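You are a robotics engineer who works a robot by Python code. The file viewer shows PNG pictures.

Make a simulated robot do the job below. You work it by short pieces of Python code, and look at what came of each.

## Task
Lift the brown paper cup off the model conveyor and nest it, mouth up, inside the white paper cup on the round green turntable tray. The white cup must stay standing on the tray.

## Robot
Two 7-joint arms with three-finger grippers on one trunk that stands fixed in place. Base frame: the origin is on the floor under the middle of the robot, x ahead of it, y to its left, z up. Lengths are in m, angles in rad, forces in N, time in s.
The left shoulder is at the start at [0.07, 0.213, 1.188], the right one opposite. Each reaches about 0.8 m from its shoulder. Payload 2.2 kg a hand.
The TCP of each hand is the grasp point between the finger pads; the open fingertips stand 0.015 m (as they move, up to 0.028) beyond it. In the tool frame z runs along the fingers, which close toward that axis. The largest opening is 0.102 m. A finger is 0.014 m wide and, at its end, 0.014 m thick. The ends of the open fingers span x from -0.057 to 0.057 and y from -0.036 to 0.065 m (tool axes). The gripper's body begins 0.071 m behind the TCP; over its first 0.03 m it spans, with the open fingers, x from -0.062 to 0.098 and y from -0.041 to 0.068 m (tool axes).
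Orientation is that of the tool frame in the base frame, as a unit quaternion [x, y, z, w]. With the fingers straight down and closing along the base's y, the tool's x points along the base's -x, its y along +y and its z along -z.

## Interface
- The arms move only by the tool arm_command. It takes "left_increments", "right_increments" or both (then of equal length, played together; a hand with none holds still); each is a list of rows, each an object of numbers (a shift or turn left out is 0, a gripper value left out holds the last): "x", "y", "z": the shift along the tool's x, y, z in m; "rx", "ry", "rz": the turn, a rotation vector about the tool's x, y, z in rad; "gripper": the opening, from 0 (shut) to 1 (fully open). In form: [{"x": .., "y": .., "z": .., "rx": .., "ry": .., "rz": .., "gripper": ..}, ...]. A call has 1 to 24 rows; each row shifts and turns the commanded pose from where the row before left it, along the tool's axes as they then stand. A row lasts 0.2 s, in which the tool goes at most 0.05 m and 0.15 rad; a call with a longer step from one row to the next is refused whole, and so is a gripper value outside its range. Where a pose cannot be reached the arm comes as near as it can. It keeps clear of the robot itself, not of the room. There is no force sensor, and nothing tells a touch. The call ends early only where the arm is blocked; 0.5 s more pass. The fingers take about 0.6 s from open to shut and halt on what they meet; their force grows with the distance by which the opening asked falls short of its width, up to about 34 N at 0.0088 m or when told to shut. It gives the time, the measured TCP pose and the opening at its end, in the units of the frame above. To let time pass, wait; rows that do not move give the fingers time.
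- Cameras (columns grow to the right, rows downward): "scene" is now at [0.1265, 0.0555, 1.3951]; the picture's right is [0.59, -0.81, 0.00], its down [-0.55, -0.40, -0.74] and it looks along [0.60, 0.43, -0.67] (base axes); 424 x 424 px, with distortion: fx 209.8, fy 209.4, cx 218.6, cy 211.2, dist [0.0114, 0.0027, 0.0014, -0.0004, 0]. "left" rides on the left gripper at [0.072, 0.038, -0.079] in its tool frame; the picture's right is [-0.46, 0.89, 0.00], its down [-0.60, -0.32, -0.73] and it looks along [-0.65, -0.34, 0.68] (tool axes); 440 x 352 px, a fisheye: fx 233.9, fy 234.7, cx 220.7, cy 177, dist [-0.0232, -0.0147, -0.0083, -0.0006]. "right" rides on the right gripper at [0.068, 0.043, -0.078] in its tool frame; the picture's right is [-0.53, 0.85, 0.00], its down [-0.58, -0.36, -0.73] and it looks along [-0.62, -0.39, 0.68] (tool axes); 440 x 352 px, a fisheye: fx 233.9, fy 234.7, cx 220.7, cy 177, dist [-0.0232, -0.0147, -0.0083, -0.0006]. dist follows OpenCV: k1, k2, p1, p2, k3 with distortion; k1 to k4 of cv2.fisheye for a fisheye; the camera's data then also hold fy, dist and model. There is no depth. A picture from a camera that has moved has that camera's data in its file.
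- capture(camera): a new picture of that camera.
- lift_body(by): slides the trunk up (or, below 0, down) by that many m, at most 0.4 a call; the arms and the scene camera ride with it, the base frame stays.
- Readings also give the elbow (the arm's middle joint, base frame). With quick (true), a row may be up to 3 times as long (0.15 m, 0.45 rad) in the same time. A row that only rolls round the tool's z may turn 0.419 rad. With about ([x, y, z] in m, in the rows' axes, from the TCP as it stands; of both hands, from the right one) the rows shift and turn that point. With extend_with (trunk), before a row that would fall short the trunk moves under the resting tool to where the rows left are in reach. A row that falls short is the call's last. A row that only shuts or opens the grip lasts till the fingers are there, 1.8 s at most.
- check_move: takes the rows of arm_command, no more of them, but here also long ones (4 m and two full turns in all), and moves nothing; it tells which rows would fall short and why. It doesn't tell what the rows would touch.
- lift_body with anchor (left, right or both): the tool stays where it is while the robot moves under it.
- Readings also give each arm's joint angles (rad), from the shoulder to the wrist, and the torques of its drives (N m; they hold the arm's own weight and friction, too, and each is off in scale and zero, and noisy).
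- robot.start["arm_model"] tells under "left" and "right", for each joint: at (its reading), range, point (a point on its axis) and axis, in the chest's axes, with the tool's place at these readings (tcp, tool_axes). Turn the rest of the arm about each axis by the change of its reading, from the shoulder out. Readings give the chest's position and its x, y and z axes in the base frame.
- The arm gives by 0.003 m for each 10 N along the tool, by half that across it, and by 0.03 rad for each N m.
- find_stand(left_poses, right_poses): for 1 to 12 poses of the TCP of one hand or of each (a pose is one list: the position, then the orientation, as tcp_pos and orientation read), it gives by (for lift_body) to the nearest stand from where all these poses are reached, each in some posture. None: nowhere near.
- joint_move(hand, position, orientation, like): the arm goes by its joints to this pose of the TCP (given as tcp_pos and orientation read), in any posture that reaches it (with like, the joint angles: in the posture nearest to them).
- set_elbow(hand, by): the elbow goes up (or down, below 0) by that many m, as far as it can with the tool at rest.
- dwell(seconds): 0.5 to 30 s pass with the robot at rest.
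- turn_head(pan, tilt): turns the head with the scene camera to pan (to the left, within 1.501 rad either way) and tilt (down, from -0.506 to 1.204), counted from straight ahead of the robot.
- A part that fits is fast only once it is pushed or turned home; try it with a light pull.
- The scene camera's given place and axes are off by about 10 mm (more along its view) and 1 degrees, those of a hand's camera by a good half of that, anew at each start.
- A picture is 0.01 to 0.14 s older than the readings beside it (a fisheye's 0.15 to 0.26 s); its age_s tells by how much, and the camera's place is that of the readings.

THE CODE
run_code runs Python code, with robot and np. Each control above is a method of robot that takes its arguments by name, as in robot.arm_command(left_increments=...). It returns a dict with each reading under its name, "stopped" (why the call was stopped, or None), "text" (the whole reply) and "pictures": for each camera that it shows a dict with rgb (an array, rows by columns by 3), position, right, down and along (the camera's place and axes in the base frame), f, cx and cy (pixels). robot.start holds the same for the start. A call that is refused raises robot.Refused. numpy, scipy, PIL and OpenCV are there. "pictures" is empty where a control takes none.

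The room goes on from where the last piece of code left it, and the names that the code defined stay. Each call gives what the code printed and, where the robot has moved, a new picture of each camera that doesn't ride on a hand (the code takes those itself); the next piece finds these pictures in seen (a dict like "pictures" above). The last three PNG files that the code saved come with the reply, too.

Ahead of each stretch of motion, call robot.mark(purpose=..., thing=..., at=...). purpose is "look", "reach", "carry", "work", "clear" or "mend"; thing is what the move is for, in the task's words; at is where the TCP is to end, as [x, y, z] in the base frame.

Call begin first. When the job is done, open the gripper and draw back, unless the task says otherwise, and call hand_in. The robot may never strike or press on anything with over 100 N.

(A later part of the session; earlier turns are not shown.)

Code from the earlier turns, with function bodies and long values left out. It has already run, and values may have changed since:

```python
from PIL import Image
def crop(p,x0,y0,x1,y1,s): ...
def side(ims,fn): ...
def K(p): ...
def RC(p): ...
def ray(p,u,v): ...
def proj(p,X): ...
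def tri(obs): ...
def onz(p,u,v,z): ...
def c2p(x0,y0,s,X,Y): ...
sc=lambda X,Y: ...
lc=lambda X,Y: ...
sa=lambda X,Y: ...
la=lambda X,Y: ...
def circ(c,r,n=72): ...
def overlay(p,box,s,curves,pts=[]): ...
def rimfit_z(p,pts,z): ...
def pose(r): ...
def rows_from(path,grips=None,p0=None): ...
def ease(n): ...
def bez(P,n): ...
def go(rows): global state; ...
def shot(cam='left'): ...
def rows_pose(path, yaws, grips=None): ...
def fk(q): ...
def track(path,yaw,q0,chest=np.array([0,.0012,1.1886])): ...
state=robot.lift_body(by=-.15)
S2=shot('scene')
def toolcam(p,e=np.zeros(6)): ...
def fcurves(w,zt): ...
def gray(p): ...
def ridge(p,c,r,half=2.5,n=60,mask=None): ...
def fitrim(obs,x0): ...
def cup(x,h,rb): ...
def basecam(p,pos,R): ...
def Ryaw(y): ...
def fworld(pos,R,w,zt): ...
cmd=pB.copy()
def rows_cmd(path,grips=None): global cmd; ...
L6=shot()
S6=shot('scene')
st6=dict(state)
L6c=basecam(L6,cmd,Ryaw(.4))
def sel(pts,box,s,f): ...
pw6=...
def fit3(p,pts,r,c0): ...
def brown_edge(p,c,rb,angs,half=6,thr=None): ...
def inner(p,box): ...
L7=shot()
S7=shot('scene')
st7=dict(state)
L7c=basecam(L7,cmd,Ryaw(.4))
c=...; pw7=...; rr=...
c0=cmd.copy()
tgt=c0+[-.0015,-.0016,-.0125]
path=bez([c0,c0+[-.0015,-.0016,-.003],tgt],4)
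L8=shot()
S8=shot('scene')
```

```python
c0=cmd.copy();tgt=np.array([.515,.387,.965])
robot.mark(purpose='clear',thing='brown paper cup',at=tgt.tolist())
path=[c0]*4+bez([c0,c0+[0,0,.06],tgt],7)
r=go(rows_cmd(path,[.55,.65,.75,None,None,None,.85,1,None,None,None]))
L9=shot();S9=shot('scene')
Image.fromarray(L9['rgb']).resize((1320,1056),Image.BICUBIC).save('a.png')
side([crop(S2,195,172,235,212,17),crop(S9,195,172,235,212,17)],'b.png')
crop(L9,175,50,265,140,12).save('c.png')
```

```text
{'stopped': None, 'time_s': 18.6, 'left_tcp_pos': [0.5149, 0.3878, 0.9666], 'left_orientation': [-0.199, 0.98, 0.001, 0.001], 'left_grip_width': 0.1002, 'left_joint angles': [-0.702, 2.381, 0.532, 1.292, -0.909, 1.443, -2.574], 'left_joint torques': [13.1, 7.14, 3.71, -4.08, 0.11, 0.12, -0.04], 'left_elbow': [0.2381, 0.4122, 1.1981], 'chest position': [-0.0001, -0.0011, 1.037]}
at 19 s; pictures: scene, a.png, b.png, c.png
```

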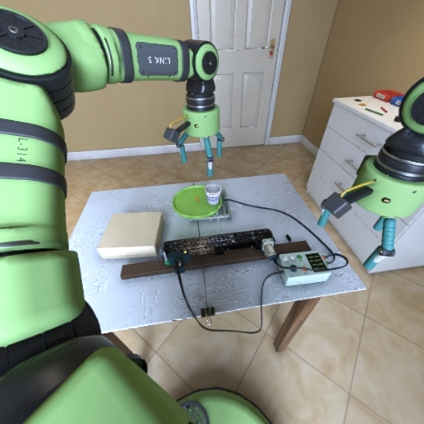

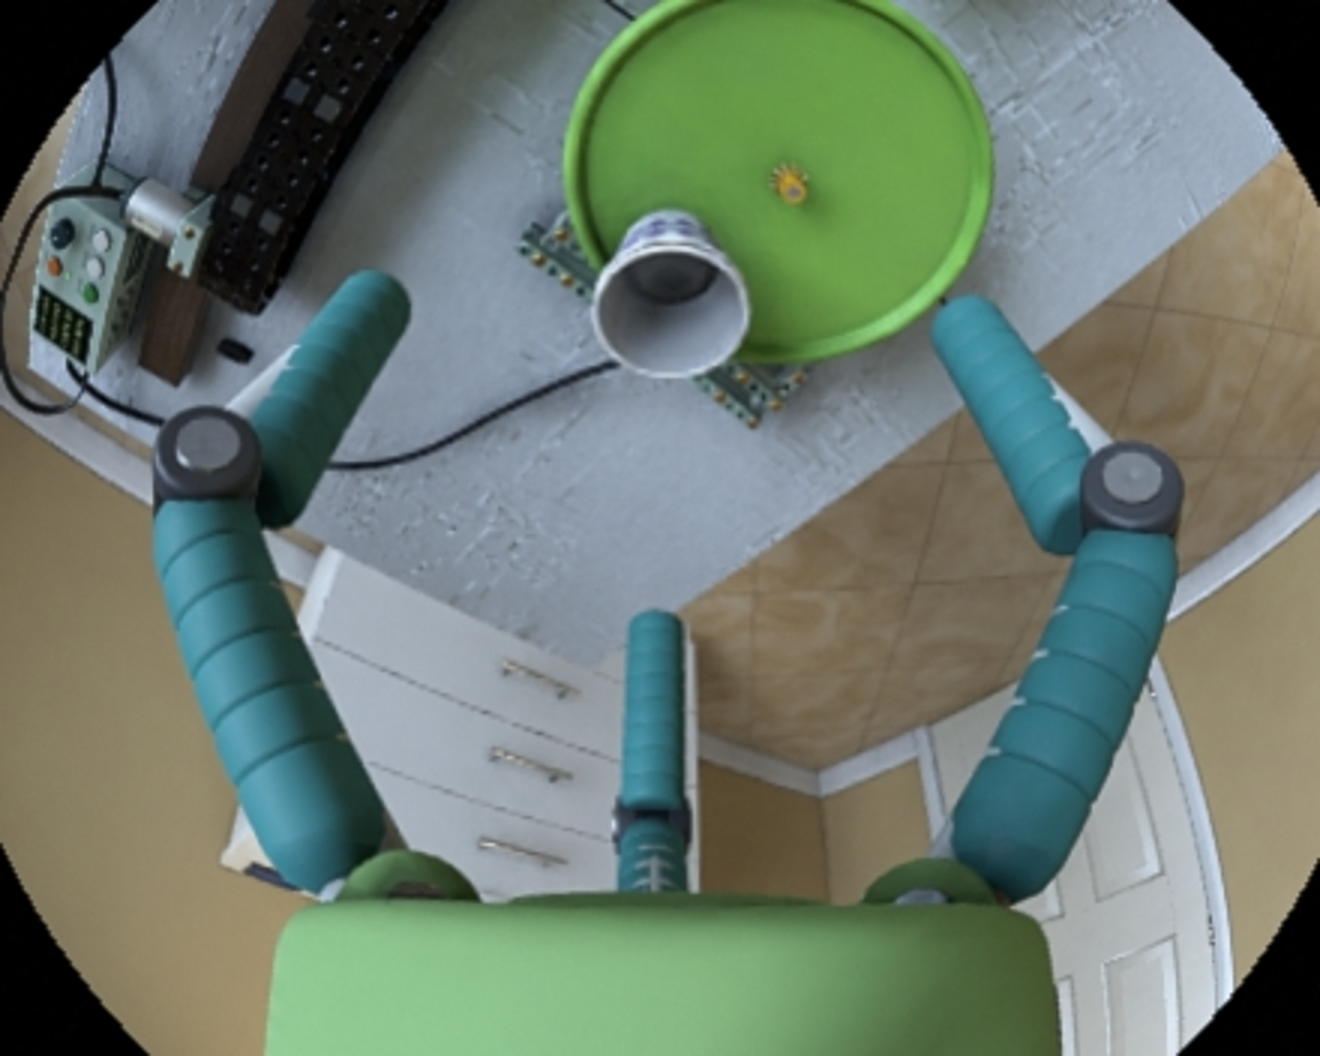

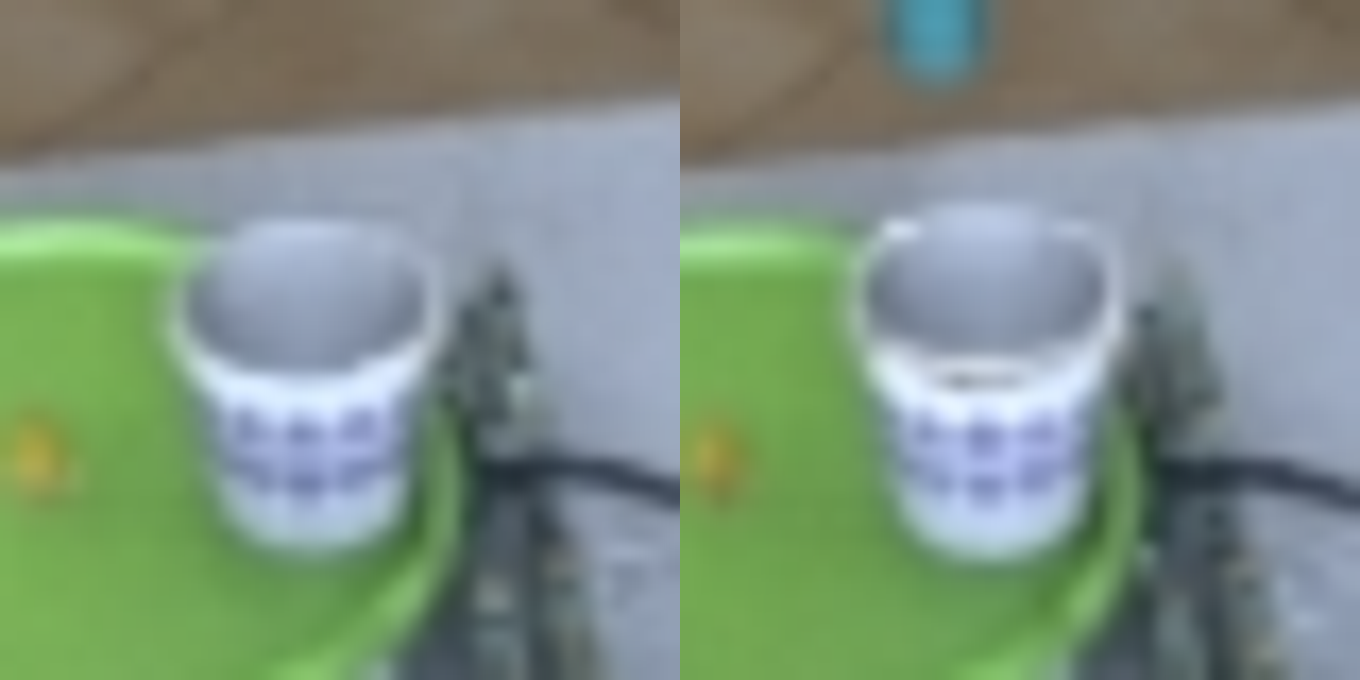

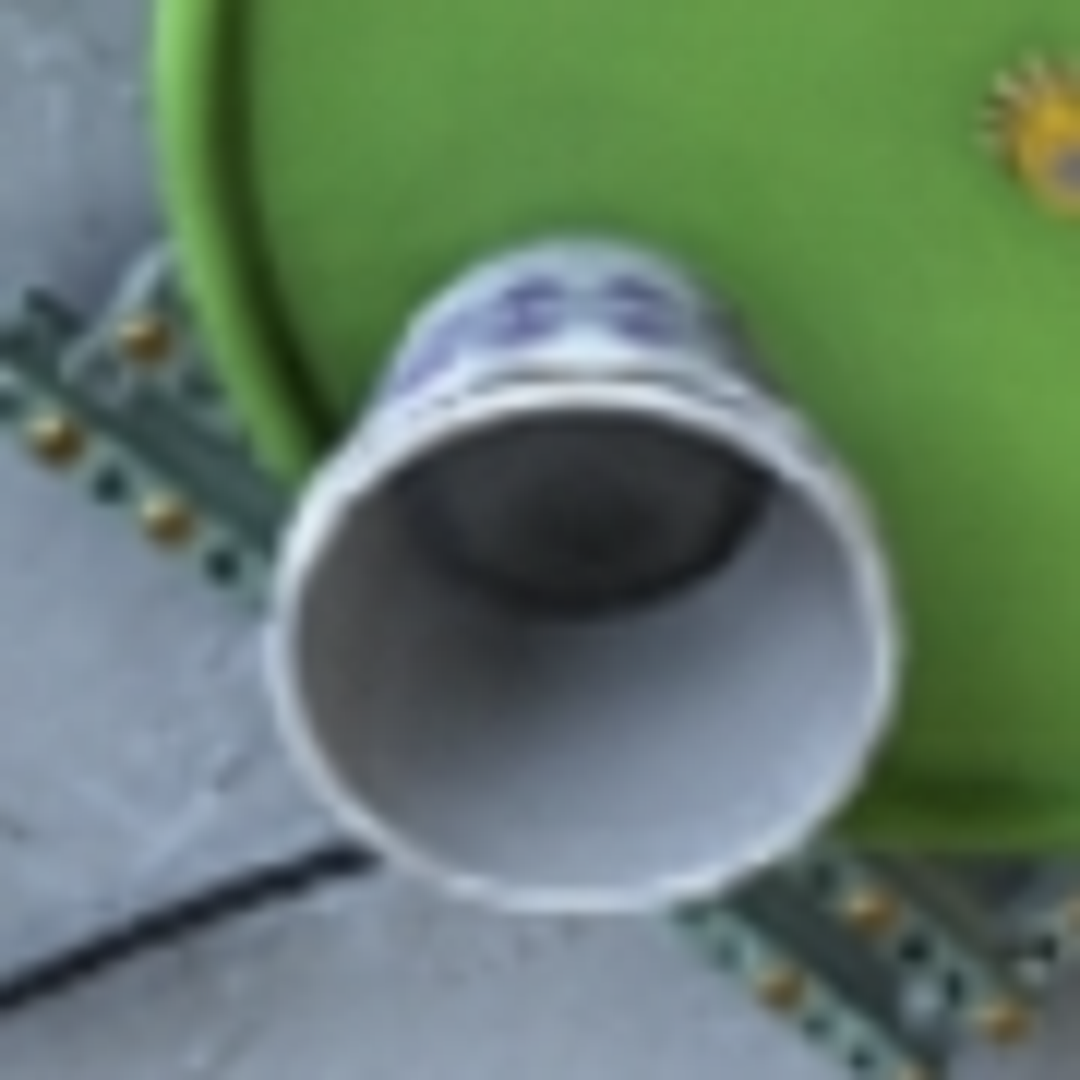

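Request:
hand_in()

```text
Handed in.
```

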